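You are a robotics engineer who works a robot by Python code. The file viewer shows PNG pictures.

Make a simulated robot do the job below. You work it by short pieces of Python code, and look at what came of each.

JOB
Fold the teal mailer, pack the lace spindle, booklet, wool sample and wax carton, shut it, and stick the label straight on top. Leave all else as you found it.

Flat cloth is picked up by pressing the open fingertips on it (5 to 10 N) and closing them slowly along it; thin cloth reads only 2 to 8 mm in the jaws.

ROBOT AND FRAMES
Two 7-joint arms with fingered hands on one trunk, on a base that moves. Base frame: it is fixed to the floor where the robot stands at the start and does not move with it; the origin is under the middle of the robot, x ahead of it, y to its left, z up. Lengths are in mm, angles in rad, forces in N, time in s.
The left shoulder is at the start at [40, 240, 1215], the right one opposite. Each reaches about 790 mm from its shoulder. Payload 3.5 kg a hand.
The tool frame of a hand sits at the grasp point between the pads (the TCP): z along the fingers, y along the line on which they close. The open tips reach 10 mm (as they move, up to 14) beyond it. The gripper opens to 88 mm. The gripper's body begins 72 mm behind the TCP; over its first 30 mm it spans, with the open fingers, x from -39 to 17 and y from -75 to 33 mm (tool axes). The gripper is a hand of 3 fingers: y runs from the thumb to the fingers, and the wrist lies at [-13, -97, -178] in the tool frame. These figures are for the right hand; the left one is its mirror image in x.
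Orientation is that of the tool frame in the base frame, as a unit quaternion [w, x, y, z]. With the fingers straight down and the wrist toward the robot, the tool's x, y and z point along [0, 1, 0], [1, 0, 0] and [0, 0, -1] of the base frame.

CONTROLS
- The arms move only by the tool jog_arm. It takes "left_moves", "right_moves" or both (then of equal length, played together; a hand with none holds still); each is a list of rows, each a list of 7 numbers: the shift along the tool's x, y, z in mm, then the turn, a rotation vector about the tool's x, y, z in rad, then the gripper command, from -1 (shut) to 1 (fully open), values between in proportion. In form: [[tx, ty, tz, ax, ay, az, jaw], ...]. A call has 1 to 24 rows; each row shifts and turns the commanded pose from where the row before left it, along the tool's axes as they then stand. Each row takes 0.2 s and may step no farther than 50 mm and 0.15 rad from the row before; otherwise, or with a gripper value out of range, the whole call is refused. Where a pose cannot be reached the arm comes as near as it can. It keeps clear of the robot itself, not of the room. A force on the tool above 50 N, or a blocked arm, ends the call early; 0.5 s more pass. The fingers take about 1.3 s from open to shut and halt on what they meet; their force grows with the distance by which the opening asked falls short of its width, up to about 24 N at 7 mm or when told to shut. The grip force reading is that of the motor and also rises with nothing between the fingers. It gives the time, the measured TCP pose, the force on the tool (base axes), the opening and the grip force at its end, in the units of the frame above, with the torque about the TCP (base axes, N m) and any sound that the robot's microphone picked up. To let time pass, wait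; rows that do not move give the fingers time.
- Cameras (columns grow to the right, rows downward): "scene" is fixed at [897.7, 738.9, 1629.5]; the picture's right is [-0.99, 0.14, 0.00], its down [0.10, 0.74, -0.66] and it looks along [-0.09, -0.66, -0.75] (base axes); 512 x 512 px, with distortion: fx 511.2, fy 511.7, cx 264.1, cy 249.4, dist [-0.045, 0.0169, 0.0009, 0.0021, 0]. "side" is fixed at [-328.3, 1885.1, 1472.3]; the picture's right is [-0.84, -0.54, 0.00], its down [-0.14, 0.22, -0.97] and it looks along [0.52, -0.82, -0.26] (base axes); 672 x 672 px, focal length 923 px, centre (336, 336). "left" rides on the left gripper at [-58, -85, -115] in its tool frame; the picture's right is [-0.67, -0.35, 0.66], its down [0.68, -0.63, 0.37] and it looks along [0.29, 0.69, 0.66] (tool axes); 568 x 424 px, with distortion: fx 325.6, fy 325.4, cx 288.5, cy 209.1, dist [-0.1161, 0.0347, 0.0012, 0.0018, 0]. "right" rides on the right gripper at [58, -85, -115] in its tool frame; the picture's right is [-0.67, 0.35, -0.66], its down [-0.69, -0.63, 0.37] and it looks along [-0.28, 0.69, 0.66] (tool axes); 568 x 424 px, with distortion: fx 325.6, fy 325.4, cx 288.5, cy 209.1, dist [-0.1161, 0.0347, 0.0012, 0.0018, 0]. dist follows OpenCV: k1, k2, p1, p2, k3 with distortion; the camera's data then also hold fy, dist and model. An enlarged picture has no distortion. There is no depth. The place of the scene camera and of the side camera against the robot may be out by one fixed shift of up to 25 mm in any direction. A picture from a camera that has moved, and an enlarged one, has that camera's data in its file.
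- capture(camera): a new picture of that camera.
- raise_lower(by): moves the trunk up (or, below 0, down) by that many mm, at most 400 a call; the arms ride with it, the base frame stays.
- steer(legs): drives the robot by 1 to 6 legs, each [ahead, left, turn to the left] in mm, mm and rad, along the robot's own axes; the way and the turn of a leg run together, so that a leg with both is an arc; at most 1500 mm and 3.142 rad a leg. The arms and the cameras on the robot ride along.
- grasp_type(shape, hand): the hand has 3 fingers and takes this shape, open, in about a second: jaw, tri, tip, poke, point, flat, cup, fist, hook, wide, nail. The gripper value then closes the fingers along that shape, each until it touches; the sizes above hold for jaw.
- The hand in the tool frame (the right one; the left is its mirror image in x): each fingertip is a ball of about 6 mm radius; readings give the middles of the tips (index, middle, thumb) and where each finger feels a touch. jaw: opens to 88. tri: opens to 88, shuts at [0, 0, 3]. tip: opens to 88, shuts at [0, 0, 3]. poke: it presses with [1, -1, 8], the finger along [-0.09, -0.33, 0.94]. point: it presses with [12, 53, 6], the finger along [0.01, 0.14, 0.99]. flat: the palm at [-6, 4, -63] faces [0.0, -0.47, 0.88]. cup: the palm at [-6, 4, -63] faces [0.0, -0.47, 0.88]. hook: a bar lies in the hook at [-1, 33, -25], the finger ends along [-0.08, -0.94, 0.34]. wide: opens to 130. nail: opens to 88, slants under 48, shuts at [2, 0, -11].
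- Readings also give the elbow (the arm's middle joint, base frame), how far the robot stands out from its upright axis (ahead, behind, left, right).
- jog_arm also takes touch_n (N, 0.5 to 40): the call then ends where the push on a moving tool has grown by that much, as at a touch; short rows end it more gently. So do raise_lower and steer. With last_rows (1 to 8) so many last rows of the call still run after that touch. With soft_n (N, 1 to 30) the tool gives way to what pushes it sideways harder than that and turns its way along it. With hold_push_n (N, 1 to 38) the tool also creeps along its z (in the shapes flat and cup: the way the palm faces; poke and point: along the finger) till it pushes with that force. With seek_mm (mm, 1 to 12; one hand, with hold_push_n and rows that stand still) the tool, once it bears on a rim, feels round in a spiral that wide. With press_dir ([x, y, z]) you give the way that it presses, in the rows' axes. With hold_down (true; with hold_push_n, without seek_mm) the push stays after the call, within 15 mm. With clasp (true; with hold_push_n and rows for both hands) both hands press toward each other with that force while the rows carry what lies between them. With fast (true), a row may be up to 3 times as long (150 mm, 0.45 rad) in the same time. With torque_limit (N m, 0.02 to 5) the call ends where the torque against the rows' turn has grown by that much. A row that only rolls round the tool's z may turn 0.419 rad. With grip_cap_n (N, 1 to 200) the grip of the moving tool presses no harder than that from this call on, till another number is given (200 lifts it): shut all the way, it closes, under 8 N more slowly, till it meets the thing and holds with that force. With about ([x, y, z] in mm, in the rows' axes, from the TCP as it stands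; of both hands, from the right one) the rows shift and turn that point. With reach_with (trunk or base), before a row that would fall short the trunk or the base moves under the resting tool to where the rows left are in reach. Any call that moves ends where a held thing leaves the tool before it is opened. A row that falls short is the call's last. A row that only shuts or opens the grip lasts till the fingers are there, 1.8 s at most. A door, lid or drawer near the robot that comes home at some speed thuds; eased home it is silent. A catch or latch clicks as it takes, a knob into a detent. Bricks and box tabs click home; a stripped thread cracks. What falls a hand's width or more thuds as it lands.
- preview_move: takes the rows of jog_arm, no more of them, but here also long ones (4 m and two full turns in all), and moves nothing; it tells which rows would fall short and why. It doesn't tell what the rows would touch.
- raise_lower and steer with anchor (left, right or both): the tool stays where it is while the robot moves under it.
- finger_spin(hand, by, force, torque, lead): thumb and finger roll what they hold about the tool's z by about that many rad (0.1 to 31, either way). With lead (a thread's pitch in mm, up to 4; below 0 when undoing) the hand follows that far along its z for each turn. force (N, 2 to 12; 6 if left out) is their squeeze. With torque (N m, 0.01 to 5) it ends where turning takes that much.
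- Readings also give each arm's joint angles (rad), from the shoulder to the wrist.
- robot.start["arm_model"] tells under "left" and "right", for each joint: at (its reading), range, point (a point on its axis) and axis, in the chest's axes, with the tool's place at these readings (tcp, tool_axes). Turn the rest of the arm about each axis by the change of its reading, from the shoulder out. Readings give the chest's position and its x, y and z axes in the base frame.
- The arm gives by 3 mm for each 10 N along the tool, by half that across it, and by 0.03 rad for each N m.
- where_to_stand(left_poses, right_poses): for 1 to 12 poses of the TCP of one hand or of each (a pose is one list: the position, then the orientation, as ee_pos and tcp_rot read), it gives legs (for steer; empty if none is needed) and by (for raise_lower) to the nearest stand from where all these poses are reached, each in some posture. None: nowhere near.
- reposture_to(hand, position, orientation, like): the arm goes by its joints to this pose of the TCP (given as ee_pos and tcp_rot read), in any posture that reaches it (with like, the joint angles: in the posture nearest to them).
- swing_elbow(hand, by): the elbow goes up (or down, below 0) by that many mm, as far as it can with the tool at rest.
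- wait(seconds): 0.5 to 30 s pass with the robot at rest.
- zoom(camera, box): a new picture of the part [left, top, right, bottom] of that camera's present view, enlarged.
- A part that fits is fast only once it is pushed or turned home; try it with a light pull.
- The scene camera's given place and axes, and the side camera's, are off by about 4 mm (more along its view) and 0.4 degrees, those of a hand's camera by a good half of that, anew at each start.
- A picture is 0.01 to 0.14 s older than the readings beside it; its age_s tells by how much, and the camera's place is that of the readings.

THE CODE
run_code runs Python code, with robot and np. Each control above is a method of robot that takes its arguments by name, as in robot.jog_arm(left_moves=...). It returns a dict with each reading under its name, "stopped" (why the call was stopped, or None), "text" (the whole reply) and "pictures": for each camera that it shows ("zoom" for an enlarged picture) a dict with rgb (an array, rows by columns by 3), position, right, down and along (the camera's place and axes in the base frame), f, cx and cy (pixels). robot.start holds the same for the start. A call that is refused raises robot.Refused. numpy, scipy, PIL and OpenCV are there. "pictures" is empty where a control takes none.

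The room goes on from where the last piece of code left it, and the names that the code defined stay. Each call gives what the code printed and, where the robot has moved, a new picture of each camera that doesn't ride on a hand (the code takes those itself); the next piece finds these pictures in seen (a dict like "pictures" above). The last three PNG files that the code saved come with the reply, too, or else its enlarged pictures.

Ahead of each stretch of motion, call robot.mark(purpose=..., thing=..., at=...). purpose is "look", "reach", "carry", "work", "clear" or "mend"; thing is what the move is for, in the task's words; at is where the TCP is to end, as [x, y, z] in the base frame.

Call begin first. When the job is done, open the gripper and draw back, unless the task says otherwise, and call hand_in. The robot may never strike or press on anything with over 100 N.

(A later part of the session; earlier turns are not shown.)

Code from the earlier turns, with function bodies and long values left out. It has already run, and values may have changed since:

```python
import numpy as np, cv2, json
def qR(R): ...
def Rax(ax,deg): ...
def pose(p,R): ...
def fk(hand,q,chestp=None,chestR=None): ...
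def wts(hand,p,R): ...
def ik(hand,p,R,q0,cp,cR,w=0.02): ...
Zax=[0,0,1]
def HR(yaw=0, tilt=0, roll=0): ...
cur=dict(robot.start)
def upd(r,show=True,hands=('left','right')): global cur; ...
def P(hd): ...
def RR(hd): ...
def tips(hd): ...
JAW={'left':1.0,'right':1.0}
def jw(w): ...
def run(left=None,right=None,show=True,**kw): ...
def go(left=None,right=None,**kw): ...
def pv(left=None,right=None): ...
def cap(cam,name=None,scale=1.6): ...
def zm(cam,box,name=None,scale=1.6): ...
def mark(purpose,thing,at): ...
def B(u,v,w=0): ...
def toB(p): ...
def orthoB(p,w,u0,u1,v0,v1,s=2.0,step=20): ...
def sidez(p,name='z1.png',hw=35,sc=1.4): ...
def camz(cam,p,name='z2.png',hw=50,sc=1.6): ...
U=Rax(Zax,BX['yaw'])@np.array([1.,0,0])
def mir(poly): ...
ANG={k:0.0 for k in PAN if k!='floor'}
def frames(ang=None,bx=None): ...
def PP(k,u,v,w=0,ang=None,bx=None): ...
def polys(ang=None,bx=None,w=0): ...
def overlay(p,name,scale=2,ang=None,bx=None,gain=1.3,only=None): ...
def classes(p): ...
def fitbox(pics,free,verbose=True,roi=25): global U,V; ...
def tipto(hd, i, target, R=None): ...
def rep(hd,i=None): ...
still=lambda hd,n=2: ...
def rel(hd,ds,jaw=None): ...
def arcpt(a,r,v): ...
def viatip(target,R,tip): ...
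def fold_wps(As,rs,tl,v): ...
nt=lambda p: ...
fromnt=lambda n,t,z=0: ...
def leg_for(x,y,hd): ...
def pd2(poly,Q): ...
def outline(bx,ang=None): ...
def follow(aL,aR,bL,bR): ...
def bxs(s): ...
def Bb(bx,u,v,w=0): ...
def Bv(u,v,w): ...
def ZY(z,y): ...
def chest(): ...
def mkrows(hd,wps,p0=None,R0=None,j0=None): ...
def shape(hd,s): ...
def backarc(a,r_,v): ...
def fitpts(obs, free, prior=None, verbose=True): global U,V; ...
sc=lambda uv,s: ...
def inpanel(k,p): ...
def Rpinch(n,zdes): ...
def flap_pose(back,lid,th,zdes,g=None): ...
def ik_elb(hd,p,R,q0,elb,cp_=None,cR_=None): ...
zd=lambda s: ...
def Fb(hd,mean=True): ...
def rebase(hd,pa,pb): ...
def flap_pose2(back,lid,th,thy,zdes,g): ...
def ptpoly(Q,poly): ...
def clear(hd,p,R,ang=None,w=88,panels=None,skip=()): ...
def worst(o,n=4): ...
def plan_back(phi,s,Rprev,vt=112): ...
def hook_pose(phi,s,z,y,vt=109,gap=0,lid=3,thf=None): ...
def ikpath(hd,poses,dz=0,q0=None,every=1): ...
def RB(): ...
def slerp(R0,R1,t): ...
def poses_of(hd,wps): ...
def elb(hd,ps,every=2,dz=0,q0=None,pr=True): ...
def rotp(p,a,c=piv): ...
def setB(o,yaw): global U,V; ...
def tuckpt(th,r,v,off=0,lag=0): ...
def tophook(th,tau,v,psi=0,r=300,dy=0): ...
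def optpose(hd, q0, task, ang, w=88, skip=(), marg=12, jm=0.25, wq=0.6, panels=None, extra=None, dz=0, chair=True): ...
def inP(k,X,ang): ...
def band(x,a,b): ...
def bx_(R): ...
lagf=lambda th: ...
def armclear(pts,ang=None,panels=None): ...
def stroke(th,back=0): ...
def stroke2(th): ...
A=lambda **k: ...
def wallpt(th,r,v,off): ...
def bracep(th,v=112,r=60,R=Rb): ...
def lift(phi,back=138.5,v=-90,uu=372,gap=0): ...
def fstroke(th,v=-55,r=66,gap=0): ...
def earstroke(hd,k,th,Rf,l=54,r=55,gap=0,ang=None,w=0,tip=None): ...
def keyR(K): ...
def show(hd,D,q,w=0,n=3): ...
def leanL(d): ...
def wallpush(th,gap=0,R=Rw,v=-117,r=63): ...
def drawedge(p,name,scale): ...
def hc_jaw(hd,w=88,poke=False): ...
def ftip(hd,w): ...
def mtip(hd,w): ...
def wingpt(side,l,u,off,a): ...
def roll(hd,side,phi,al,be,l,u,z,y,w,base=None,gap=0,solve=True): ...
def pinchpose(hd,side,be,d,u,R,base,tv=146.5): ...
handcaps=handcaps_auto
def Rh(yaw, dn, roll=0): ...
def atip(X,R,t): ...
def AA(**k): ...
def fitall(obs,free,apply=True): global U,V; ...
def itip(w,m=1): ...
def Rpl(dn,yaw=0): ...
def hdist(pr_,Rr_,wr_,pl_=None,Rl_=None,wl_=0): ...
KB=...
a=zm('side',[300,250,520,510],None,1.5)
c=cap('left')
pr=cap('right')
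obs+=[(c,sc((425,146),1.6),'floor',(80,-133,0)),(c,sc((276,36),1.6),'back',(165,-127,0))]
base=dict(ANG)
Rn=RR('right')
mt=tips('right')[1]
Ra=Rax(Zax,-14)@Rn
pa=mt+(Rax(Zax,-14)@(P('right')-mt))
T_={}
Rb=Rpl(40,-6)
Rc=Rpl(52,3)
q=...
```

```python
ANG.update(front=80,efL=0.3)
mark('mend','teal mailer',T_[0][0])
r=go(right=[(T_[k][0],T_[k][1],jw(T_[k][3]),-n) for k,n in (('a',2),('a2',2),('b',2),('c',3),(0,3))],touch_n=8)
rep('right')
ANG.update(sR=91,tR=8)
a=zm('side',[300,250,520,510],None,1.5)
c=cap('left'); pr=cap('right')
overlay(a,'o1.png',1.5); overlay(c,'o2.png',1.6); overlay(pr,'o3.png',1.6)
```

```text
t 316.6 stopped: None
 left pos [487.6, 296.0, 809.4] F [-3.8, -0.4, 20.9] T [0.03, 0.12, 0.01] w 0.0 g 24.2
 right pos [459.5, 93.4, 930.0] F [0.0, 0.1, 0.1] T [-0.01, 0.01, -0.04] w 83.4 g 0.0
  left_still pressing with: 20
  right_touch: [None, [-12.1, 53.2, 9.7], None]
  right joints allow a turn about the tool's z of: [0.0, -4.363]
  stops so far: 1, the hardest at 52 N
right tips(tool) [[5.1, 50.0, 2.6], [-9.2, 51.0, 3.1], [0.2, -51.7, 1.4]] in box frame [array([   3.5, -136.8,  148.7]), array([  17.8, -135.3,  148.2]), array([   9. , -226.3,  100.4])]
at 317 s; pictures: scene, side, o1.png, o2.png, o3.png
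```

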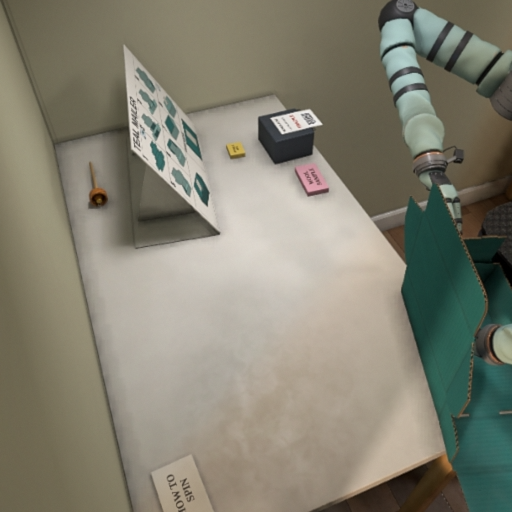

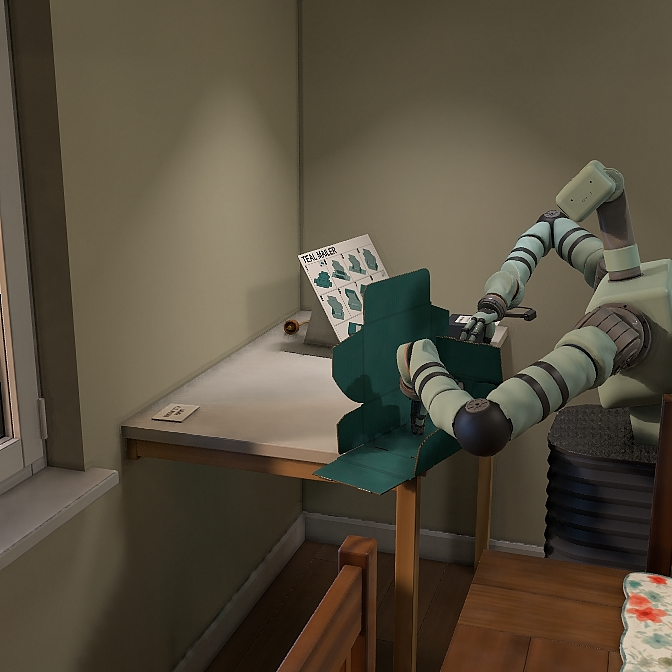

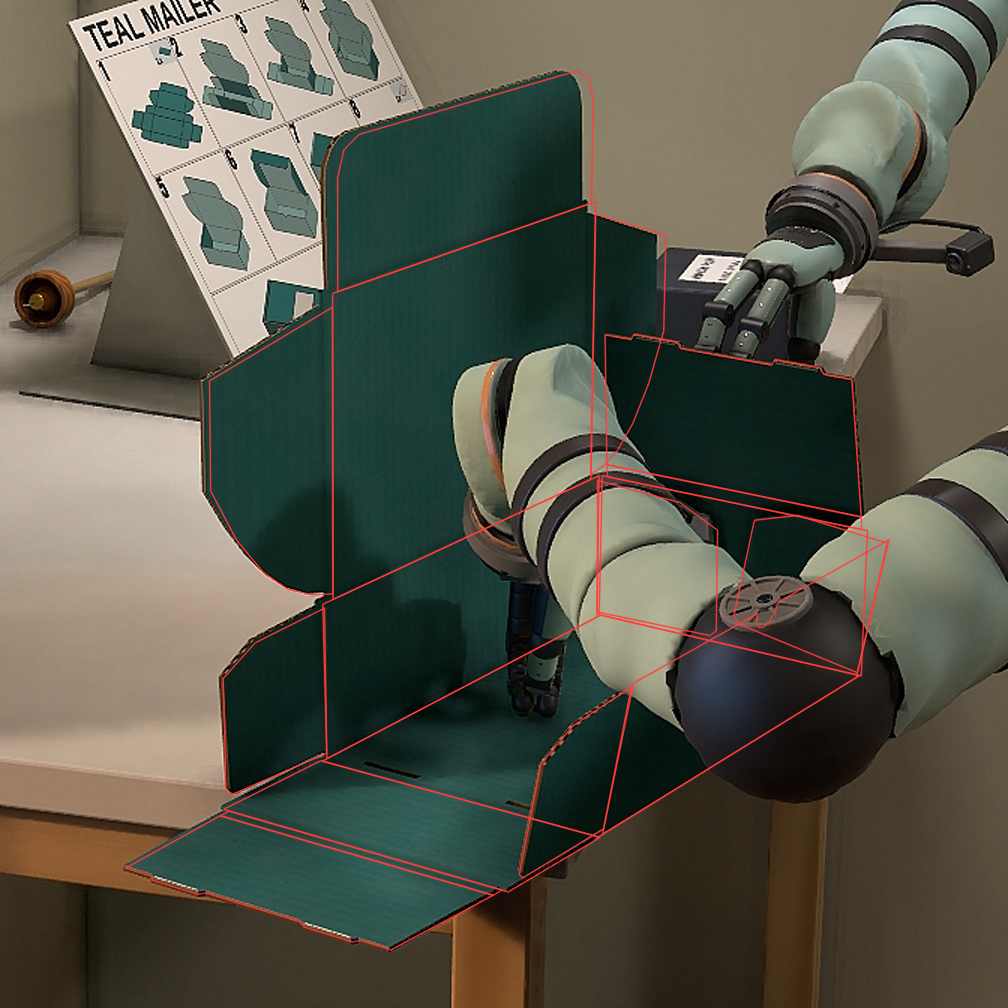

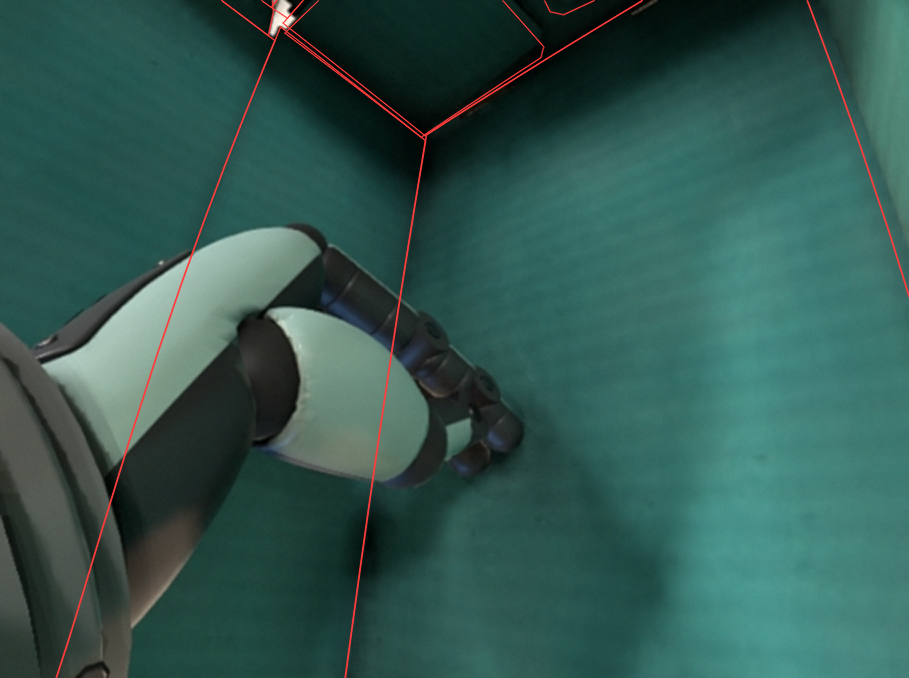

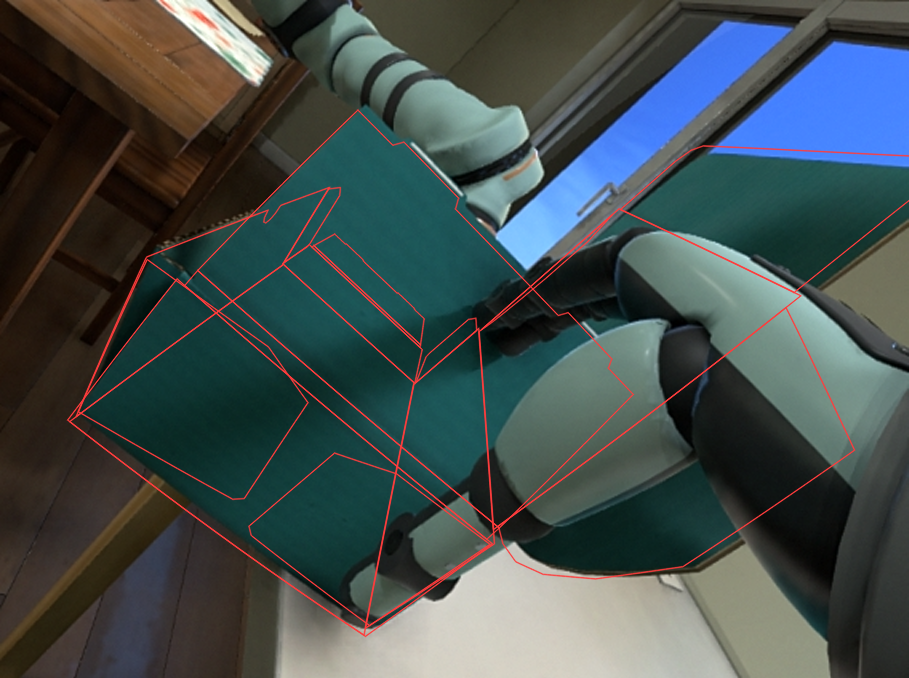

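```python
ANG.update(back=87,lid=0)
mark('work','teal mailer',T_[3][0])
r=go(right=[(T_[k][0],T_[k][1],jw(T_[k][3]),-n) for k,n in ((1,2),(2,3),(3,3))])
rep('right')
ANG.update(sR=91,tR=68)
b=zm('scene',[402,200,512,320],None,1.7)
a=zm('side',[400,300,520,420],None,1.3)
c=cap('left'); pr=cap('right')
overlay(b,'o1.png',1.7); overlay(c,'o2.png',1.6); overlay(pr,'o3.png',1.6)
```

```text
t 318.6 stopped: None
 left pos [487.7, 296.1, 809.4] F [-3.5, 0.0, 21.1] T [0.01, 0.11, 0.0] w 0.0 g 24.4
 right pos [459.2, 155.1, 913.1] F [-0.7, -1.1, 1.4] T [0.04, -0.02, 0.04] w 83.1 g 0.1
  left_still pressing with: 20
  right_touch: [None, [-11.5, 46.9, 10.3], None]
  right joints allow a turn about the tool's z of: [2.094, -6.283]
  stops so far: 1, the hardest at 52 N
right tips(tool) [[5.2, 45.5, 4.2], [-8.5, 44.5, 2.3], [0.2, -46.9, 2.2]] in box frame [array([ -0.5, -74.6, 112.3]), array([ 13.3, -75.9, 113.8]), array([   4.1, -166.3,  100.6])]
at 319 s; pictures: scene, side, o1.png, o2.png, o3.png
```

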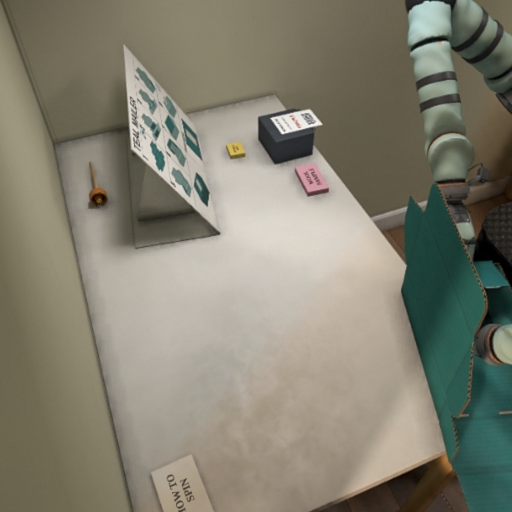

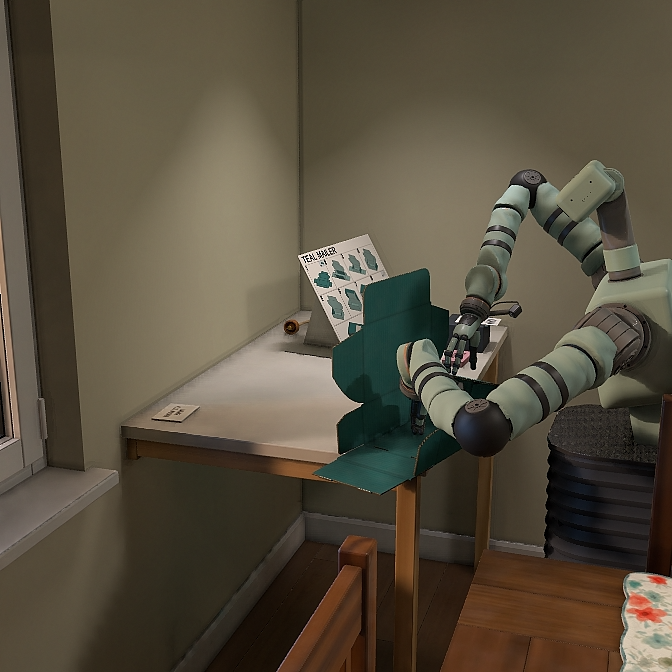

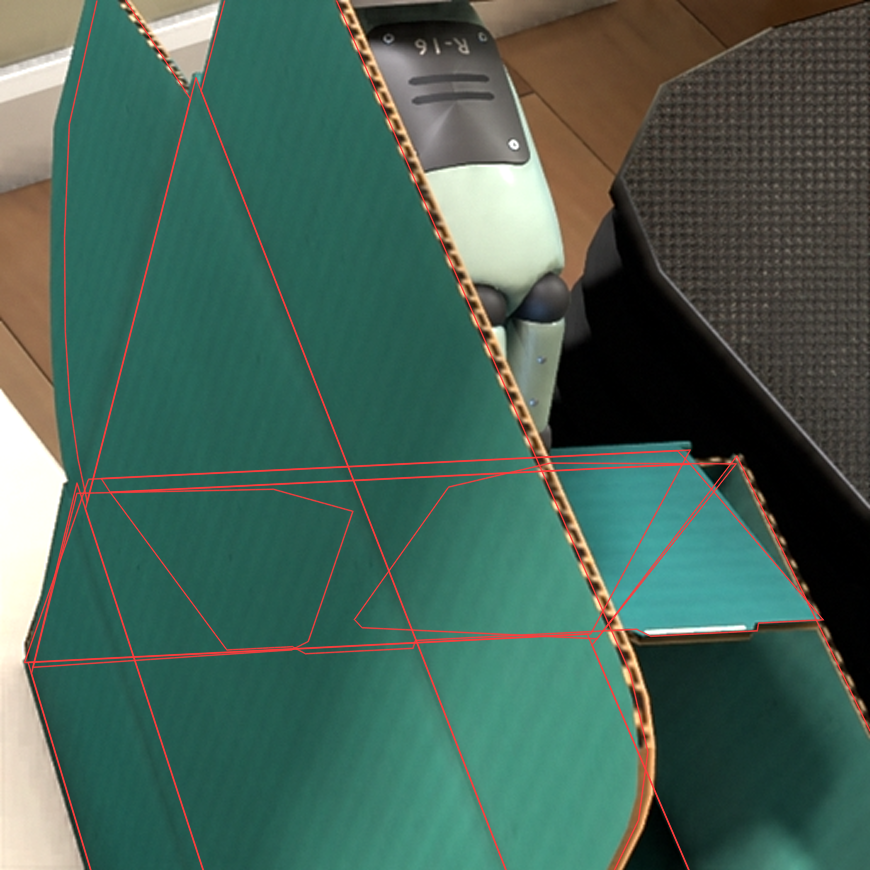

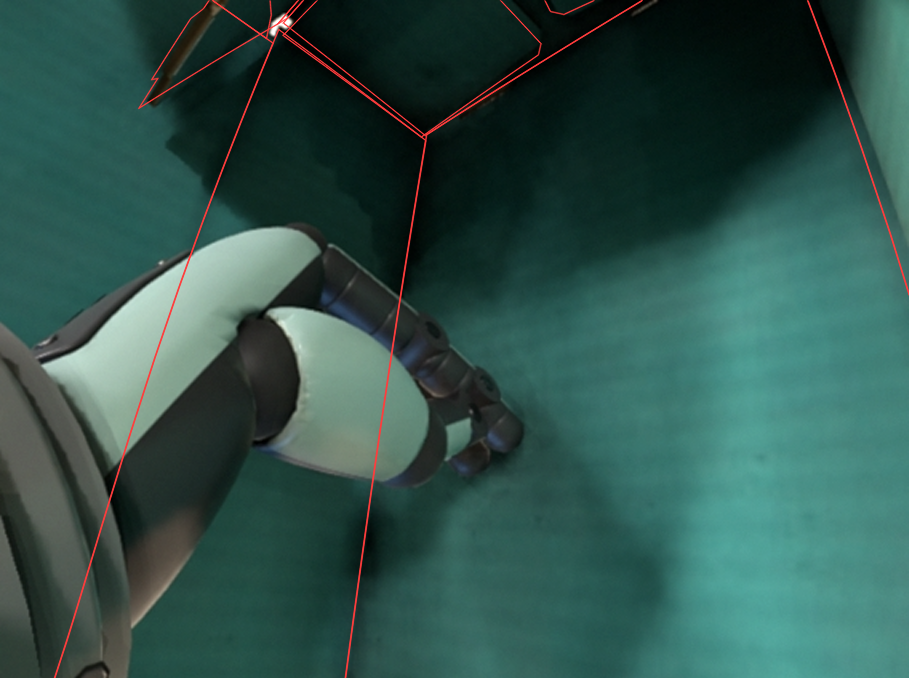

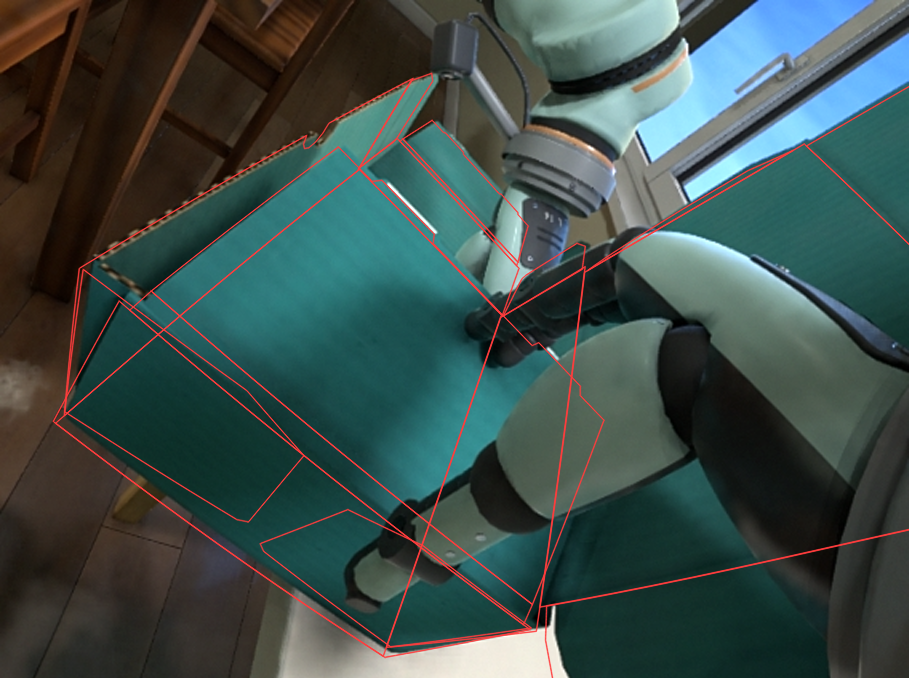

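```python
Rv=ZY(RB()@np.array([-0.01,0.01,-1]),RB()@np.array([0,1,0]))
bb=dict(ANG,front=86,back=87)
PD=[pinchpose('right','R',be,d,4,Rv,bb,tv=148) for be,d in ((20,60),(40,59),(58,58),(74,57),(90,56))]
q=np.array(cur['right_joint angles'])
for p,R,a_,w in PD:
    q,e,ea,pts=ik('right',p,R,q,*chest(),0.005)
    print(toB(p).round(),round(w,1),round(e,1),q.round(2),worst(clear('right',p,R,a_,w),4),worst(hdist(p,R,w),1))
mark('work','teal mailer',PD[1][0])
r=go(right=[(T_[4][0],T_[4][1],jw(T_[4][3]),-3)]+[(x[0],x[1],jw(x[3]),-3) for x in PD[:2]],touch_n=9)
rep('right')
ANG.update(sR=90,tR=90,iR=40)
b=zm('scene',[402,200,512,320],None,1.7)
c=cap('left'); pr=cap('right')
overlay(b,'o1.png',1.7); overlay(c,'o2.png',1.6); overlay(pr,'o3.png',1.6)
```

```text
[   2. -110.   71.] 64.0 0.0 [ 2.5   0.68 -2.23  2.16  0.8  -0.13  1.43] [('m3/iR', -0.2), ('i3/iR', 0.3), ('t2/tR', 0.6), ('t2/sR', 0.6)] [('m2/i1', 49.2)]
[   2. -114.   52.] 55.0 0.0 [ 2.41  0.7  -2.19  2.17  0.77 -0.2   1.44] [('m3/iR', -0.1), ('i3/iR', 0.1), ('t2/sR', 0.7), ('t2/tR', 1.2)] [('m1/i1', 53.1)]
[   2. -121.   39.] 41.8 0.0 [ 2.35  0.72 -2.18  2.18  0.74 -0.24  1.44] [('i3/iR', -0.1), ('m3/iR', 0.0), ('t1/sR', 1.6), ('t1/tR', 1.6)] [('m1/i1', 61.0)]
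[   2. -128.   32.] 27.4 0.0 [ 2.32  0.74 -2.17  2.19  0.71 -0.27  1.44] [('i3/iR', -0.1), ('m3/iR', 0.1), ('t3/sR', 2.0), ('t2/sR', 4.4)] [('m1/i1', 70.6)]
[   2. -135.   29.] 11.7 0.0 [ 2.3   0.76 -2.17  2.21  0.7  -0.28  1.44] [('i3/iR', -0.1), ('m3/iR', 0.1), ('t3/sR', 2.0), ('m3/ebR', 2.3)] [('m1/i1', 81.1)]
t 321.1 stopped: stopped in row 8 (right hand): the force on the tool changed by as much as was asked; the commanded pose now lies on the row's line, as far along as the tool got
 left pos [487.8, 296.1, 809.4] F [-3.8, 0.0, 20.1] T [-0.02, 0.15, 0.02] w 0.0 g 24.3
 right pos [456.7, 164.1, 872.6] F [-0.5, -2.0, -0.3] T [0.11, -0.02, 0.02] w 48.1 g 7.3
  left_still pressing with: 20
  right_touch: [[5.5, 27.2, 8.2], [-10.5, 29.2, 9.2], [0.3, -26.1, 3.1]]
  right joints allow a turn about the tool's z of: [2.094, -2.094]
  stops so far: 1, the hardest at 52 N
  stopped in row 8 (right hand): the force on the tool changed by as much as was asked; the commanded pose now lies on the row's line, as far along as the tool got
right tips(tool) [[5.3, 29.8, 4.2], [-7.9, 31.1, 3.2], [0.1, -31.1, 2.2]] in box frame [array([ -3.9, -81.6,  65.3]), array([  9.3, -80.2,  66.3]), array([   1.5, -142.5,   66.7])]
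at 321 s; pictures: scene, side, o1.png, o2.png, o3.png
```

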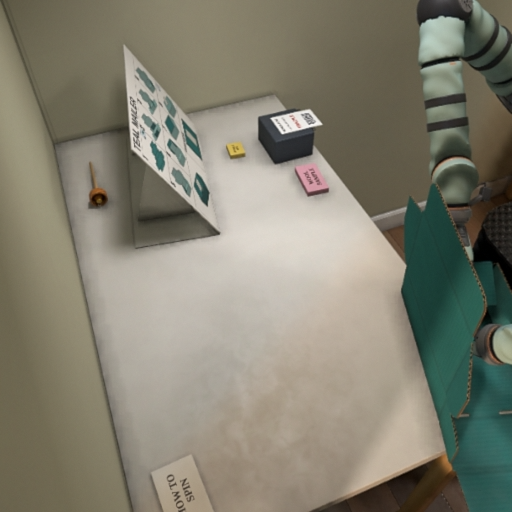

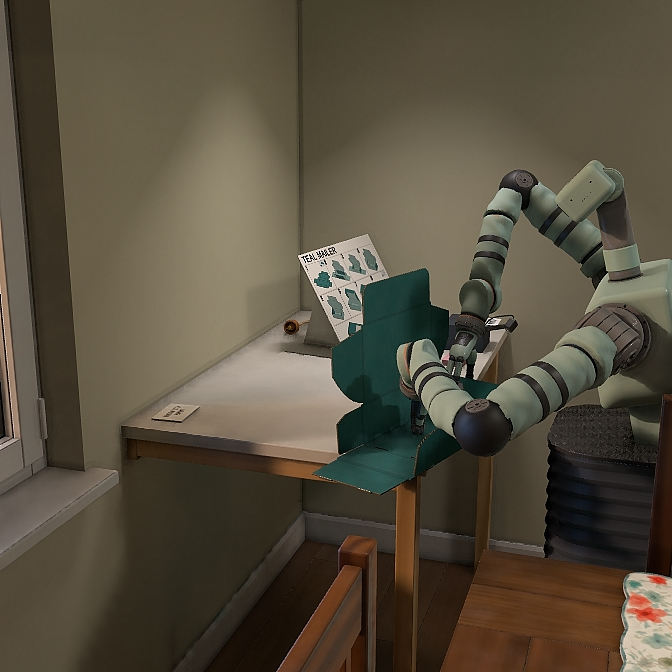

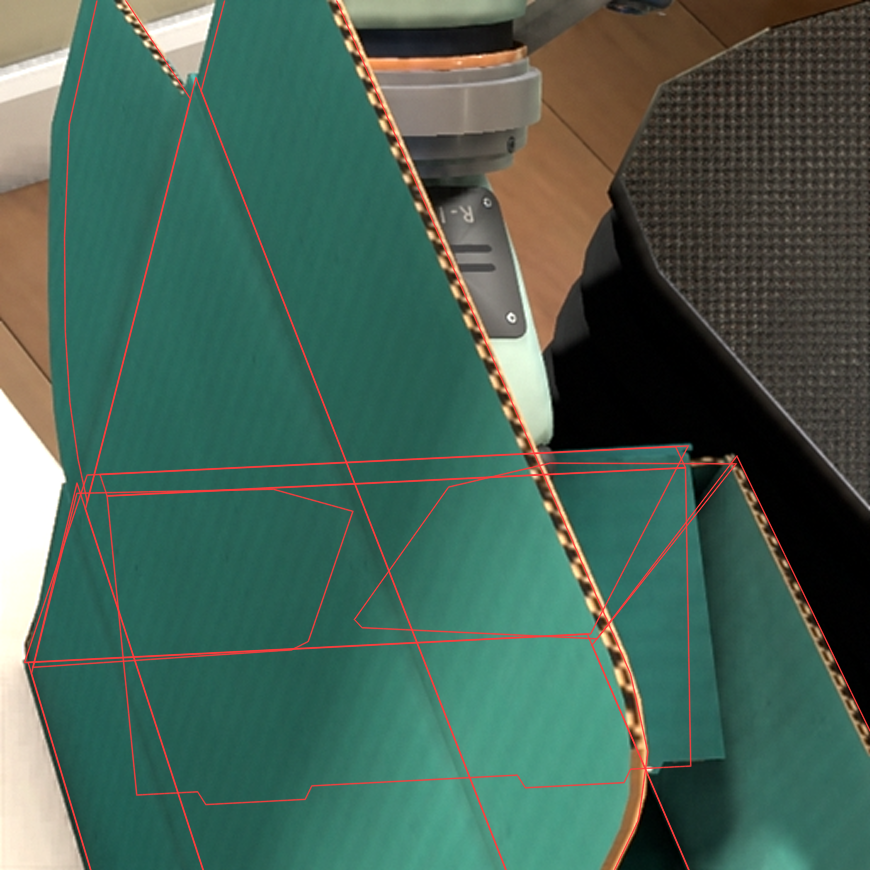

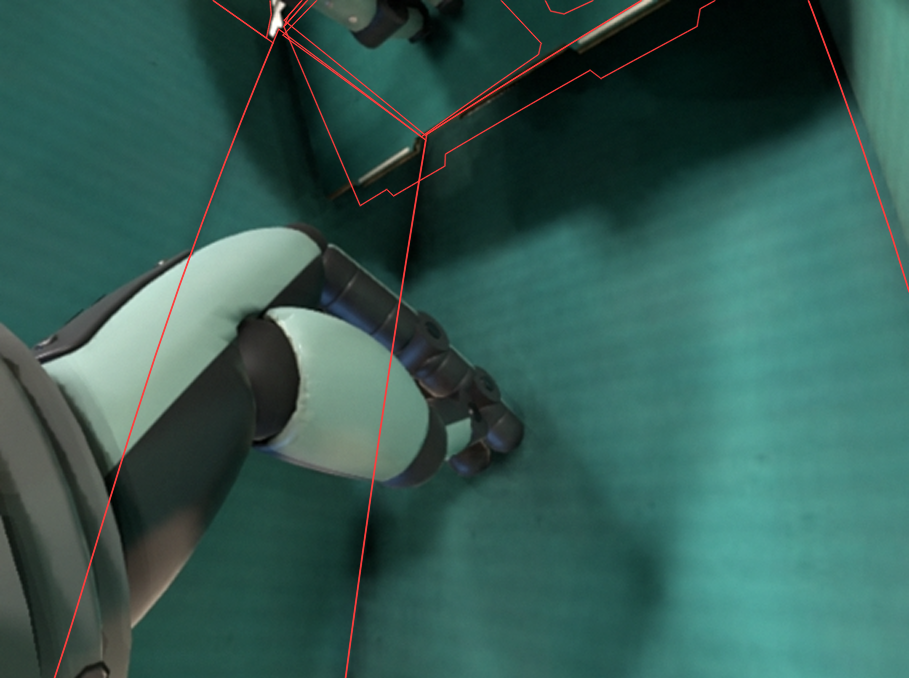

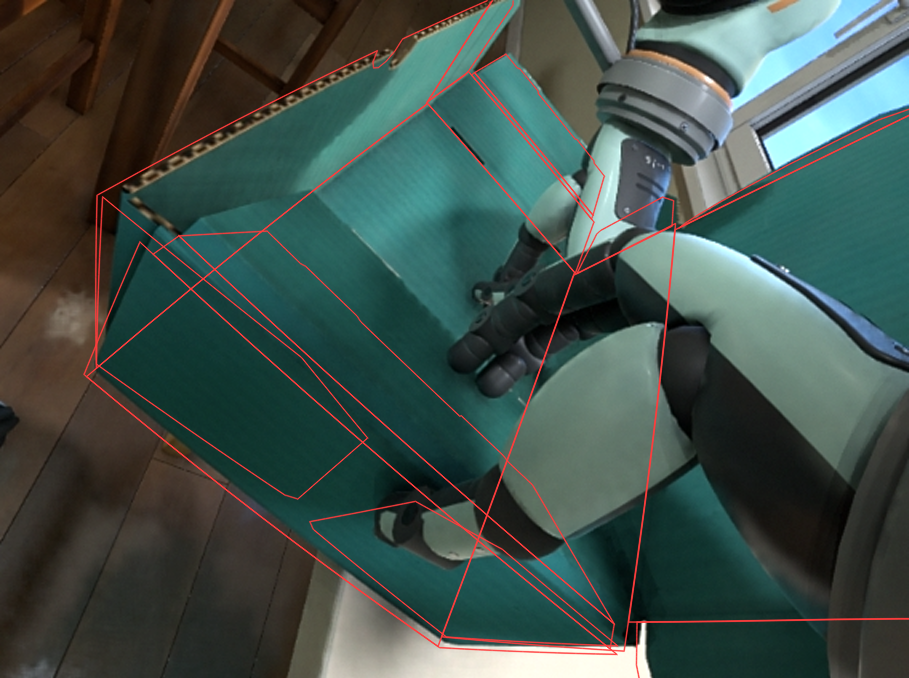

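```python
JAW['right']=jw(52)
mark('work','teal mailer',PD[3][0])
r=go(right=[(PD[1][0],Rv,jw(50),-3),(PD[2][0],Rv,jw(41),-3),(PD[3][0],Rv,jw(28),-3)])
rep('right'); print(r['text'][-400:])
ANG.update(sR=90,tR=75,iR=89)
b=zm('scene',[402,200,512,320],None,1.7)
c=cap('left'); pr=cap('right')
overlay(b,'o1.png',1.7); overlay(c,'o2.png',1.6); overlay(pr,'o3.png',1.6)
```

```text
t 323.9 stopped: stopped in row 9 (right hand): the held thing left the tool; the commanded pose is now the measured one
 left pos [487.8, 296.2, 809.4] F [-2.6, -4.1, 20.1] T [-0.03, 0.12, -0.01] w 0.0 g 24.2
 right pos [458.5, 155.5, 843.3] F [-0.1, 2.9, 2.5] T [0.08, 0.05, -0.01] w 41.2 g 4.3
  left_still pressing with: 20
  left_touch: [[-4.8, -3.5, 0.0], None, None]
  right_touch: [[4.2, 23.5, 5.3], [-9.3, 24.2, 5.3], None]
  right joints allow a turn about the tool's z of: [1.571, -2.269]
  stops so far: 1, the hardest at 52 N
  stopped in row 9 (right hand): the held thing left the tool; the commanded pose is now the measured one
right tips(tool) [[5.2, 26.6, 3.8], [-9.3, 27.4, 2.8], [-0.3, -24.6, 3.4]] in box frame [array([ -1.5, -93.2,  37. ]), array([ 13.1, -92.3,  37.9]), array([   4.2, -144.3,   35.7])]
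trunk travel left (down, up): [-144.0, 311.0]
robot x, y, heading: [77.3, 46.8, 0.211]
stands out: [486.0, 257.0, 550.0, 354.0]
chest position: [120.8, 62.2, 1059.5]
chest axes: [[0.9465, 0.2003, -0.2531], [-0.2071, 0.9783, -0.0003], [0.2476, 0.0527, 0.9674]]
stops so far: 1, the hardest at 52 N
stopped in row 9 (right hand): the held thing left the tool; the commanded pose is now the measured one
at 324 s; pictures: scene, side, o1.png, o2.png, o3.png
```

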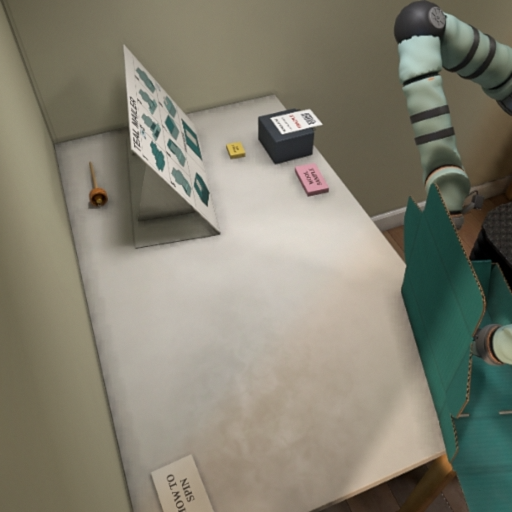

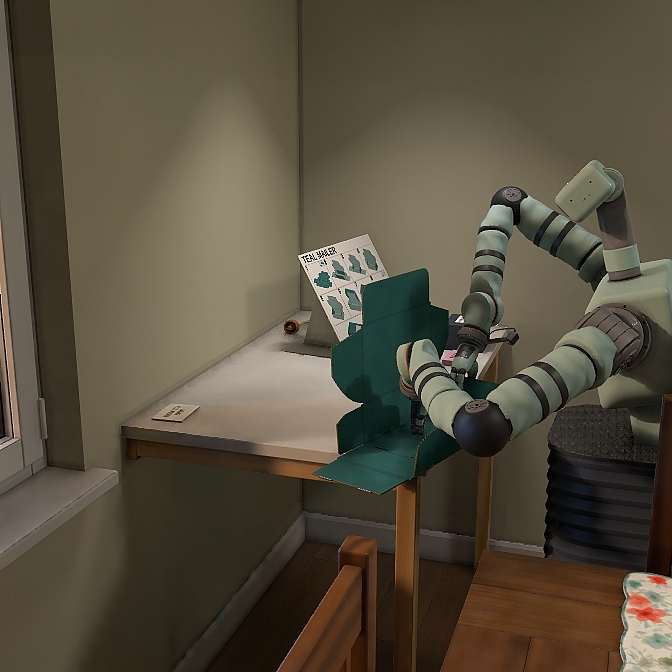

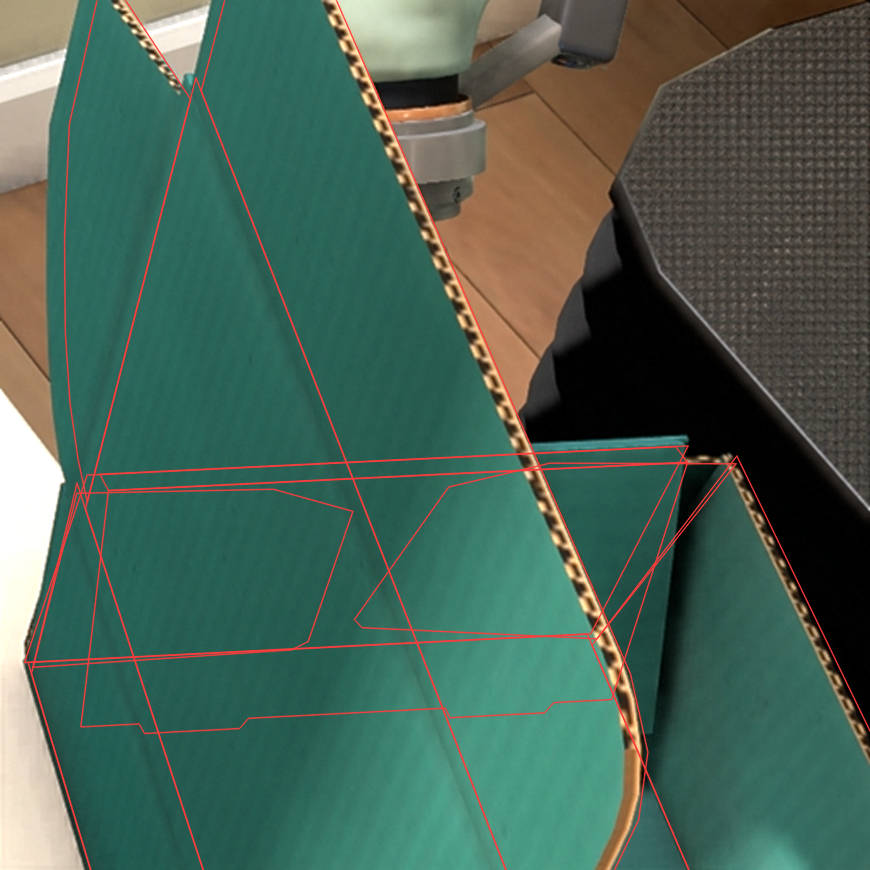

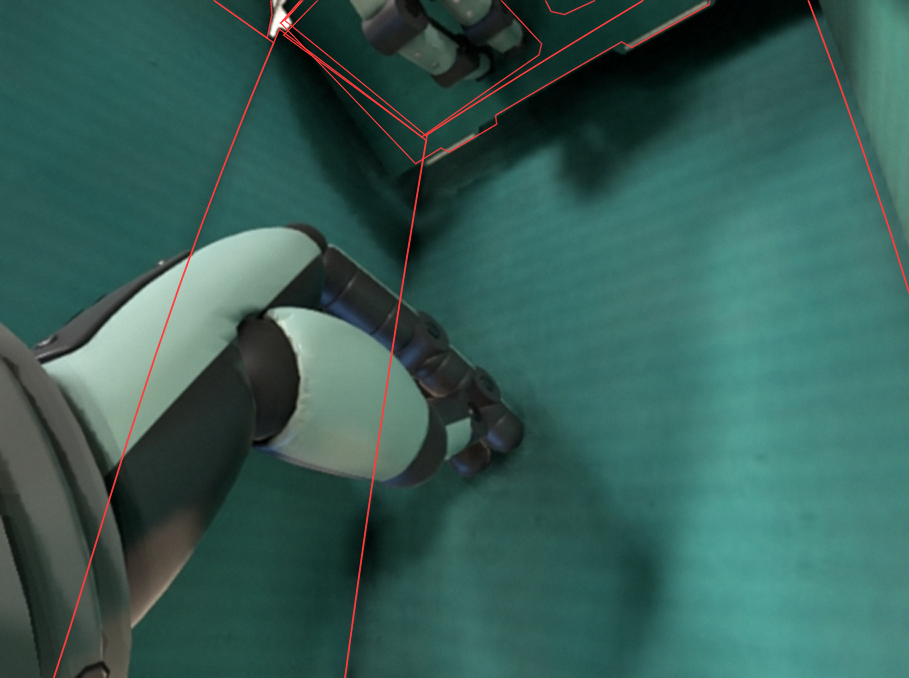

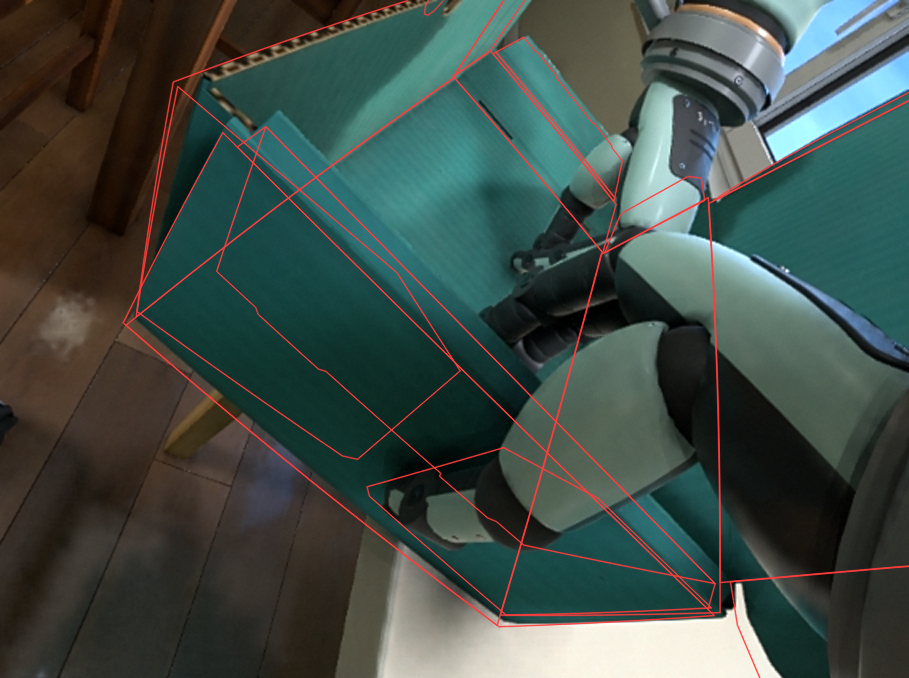

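```python
JAW['right']=jw(38)
pf=B(3,-133.5,27)
mark('work','teal mailer',pf)
r=go(right=[(B(3,-127,31),Rv,jw(25),-3),(pf,Rv,jw(9),-4)])
rep('right'); print(r['text'][-300:])
ANG.update(sR=90,tR=75,iR=103,front=84)
b=zm('scene',[402,200,512,320],None,1.7)
c=cap('left'); pr=cap('right')
overlay(b,'o1.png',1.7); overlay(c,'o2.png',1.6); overlay(pr,'o3.png',1.6)
```

```text
t 325.7 stopped: None
 left pos [487.6, 296.3, 809.5] F [0.1, -5.6, 20.4] T [0.01, 0.18, 0.02] w 0.0 g 23.7
 right pos [456.0, 146.3, 836.0] F [-0.1, 13.5, 19.7] T [0.58, -0.04, 0.03] w 42.7 g 5.1
  left_still pressing with: 20
  left_touch: [[-5.3, -4.7, 1.3], None, None]
  right_touch: [[4.3, 28.0, 4.4], [-9.2, 28.3, 5.0], None]
  right joints allow a turn about the tool's z of: [1.571, -2.269]
  stops so far: 1, the hardest at 52 N
right tips(tool) [[4.7, 30.4, 3.1], [-8.4, 30.6, 2.7], [0.5, -22.1, 1.8]] in box frame [array([ -2.8, -98.7,  30.4]), array([ 10.3, -98.5,  30.8]), array([   1.5, -151.2,   30.1])]
69]
trunk travel left (down, up): [-144.0, 311.0]
robot x, y, heading: [77.3, 46.9, 0.211]
stands out: [486.0, 257.0, 550.0, 363.0]
chest position: [120.7, 63.3, 1060.0]
chest axes: [[0.9468, 0.2002, -0.2519], [-0.2072, 0.9783, -0.0014], [0.2462, 0.0535, 0.9677]]
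stops so far: 1, the hardest at 52 N
at 327 s; pictures: scene, side, o1.png, o2.png, o3.png
```

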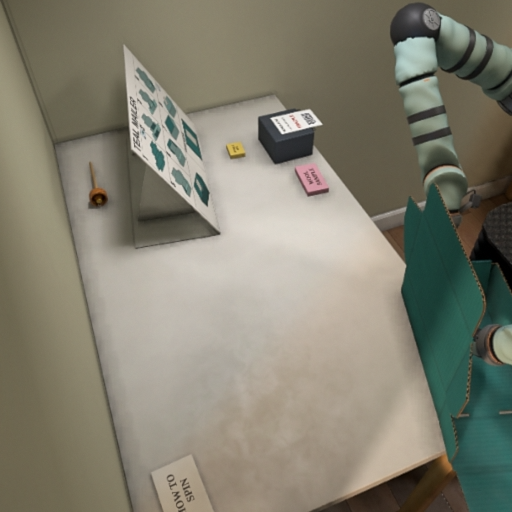

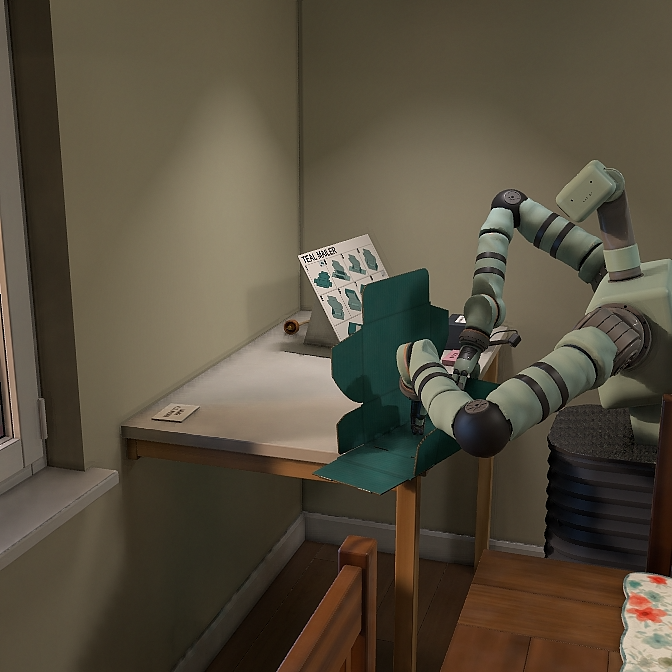

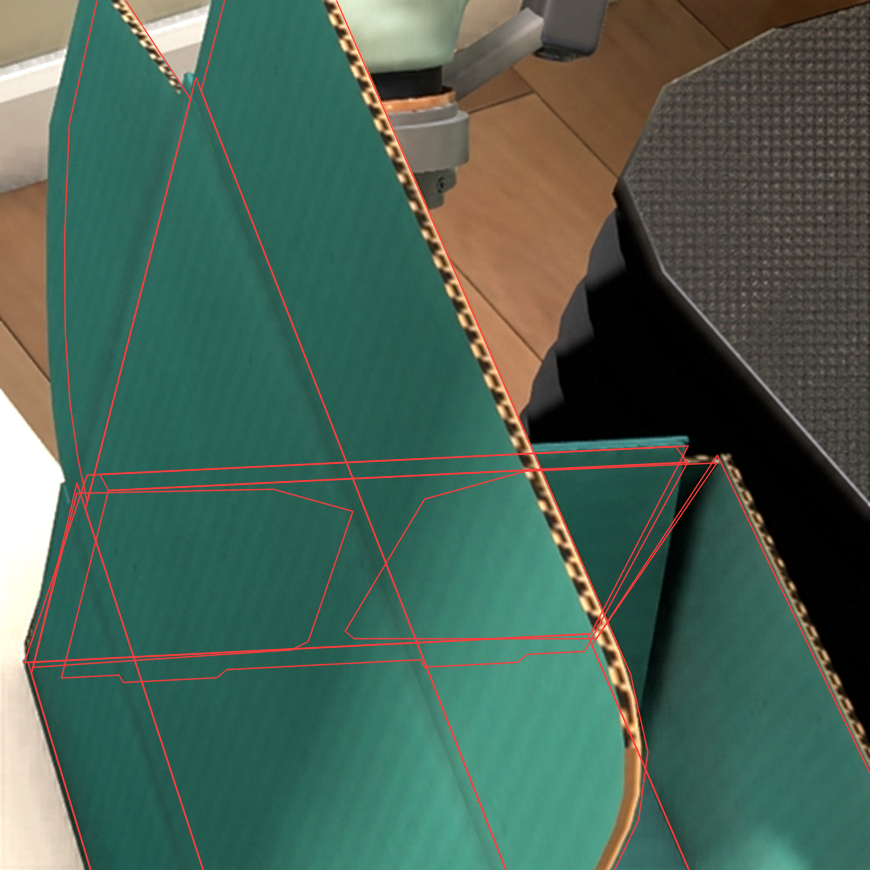

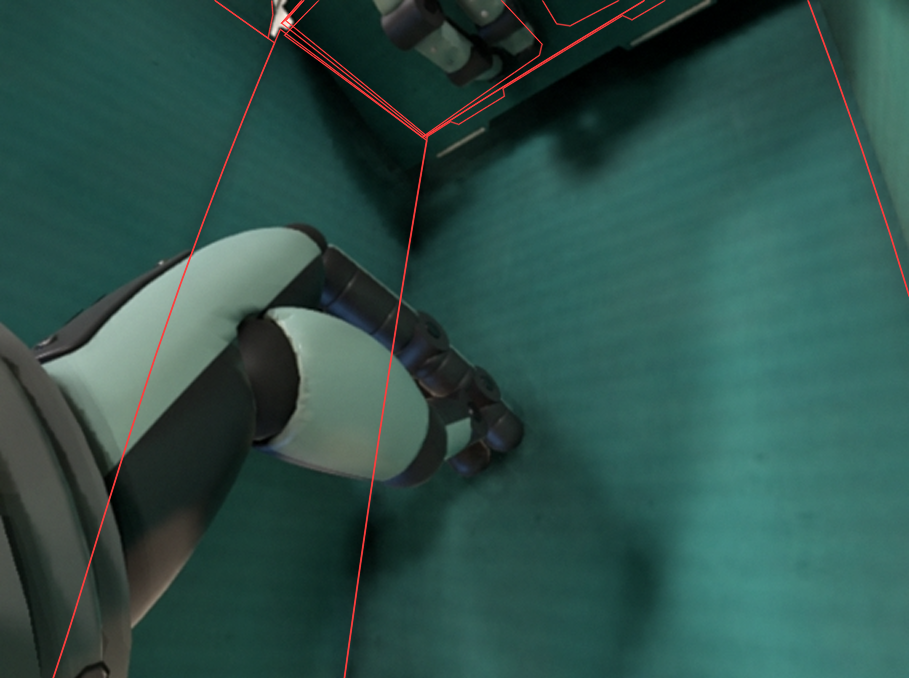

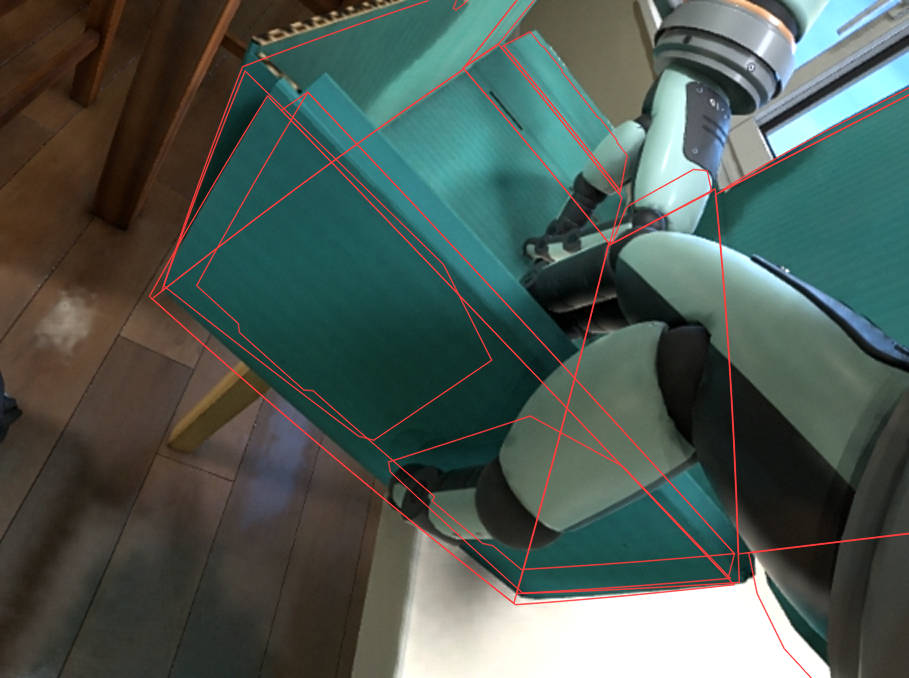

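```python
d1=zm('right',[120,0,260,105],'z1.png',1.6)
d2=zm('left',[150,0,450,150],'z2.png',1.6)
d3=zm('scene',[465,245,512,300],'z3.png',1.6)
print(d1['rgb'].shape,d2['rgb'].shape)
```

```text
(421, 568, 3) (421, 568, 3)
at 330 s; pictures: z1.png, z2.png, z3.png
```

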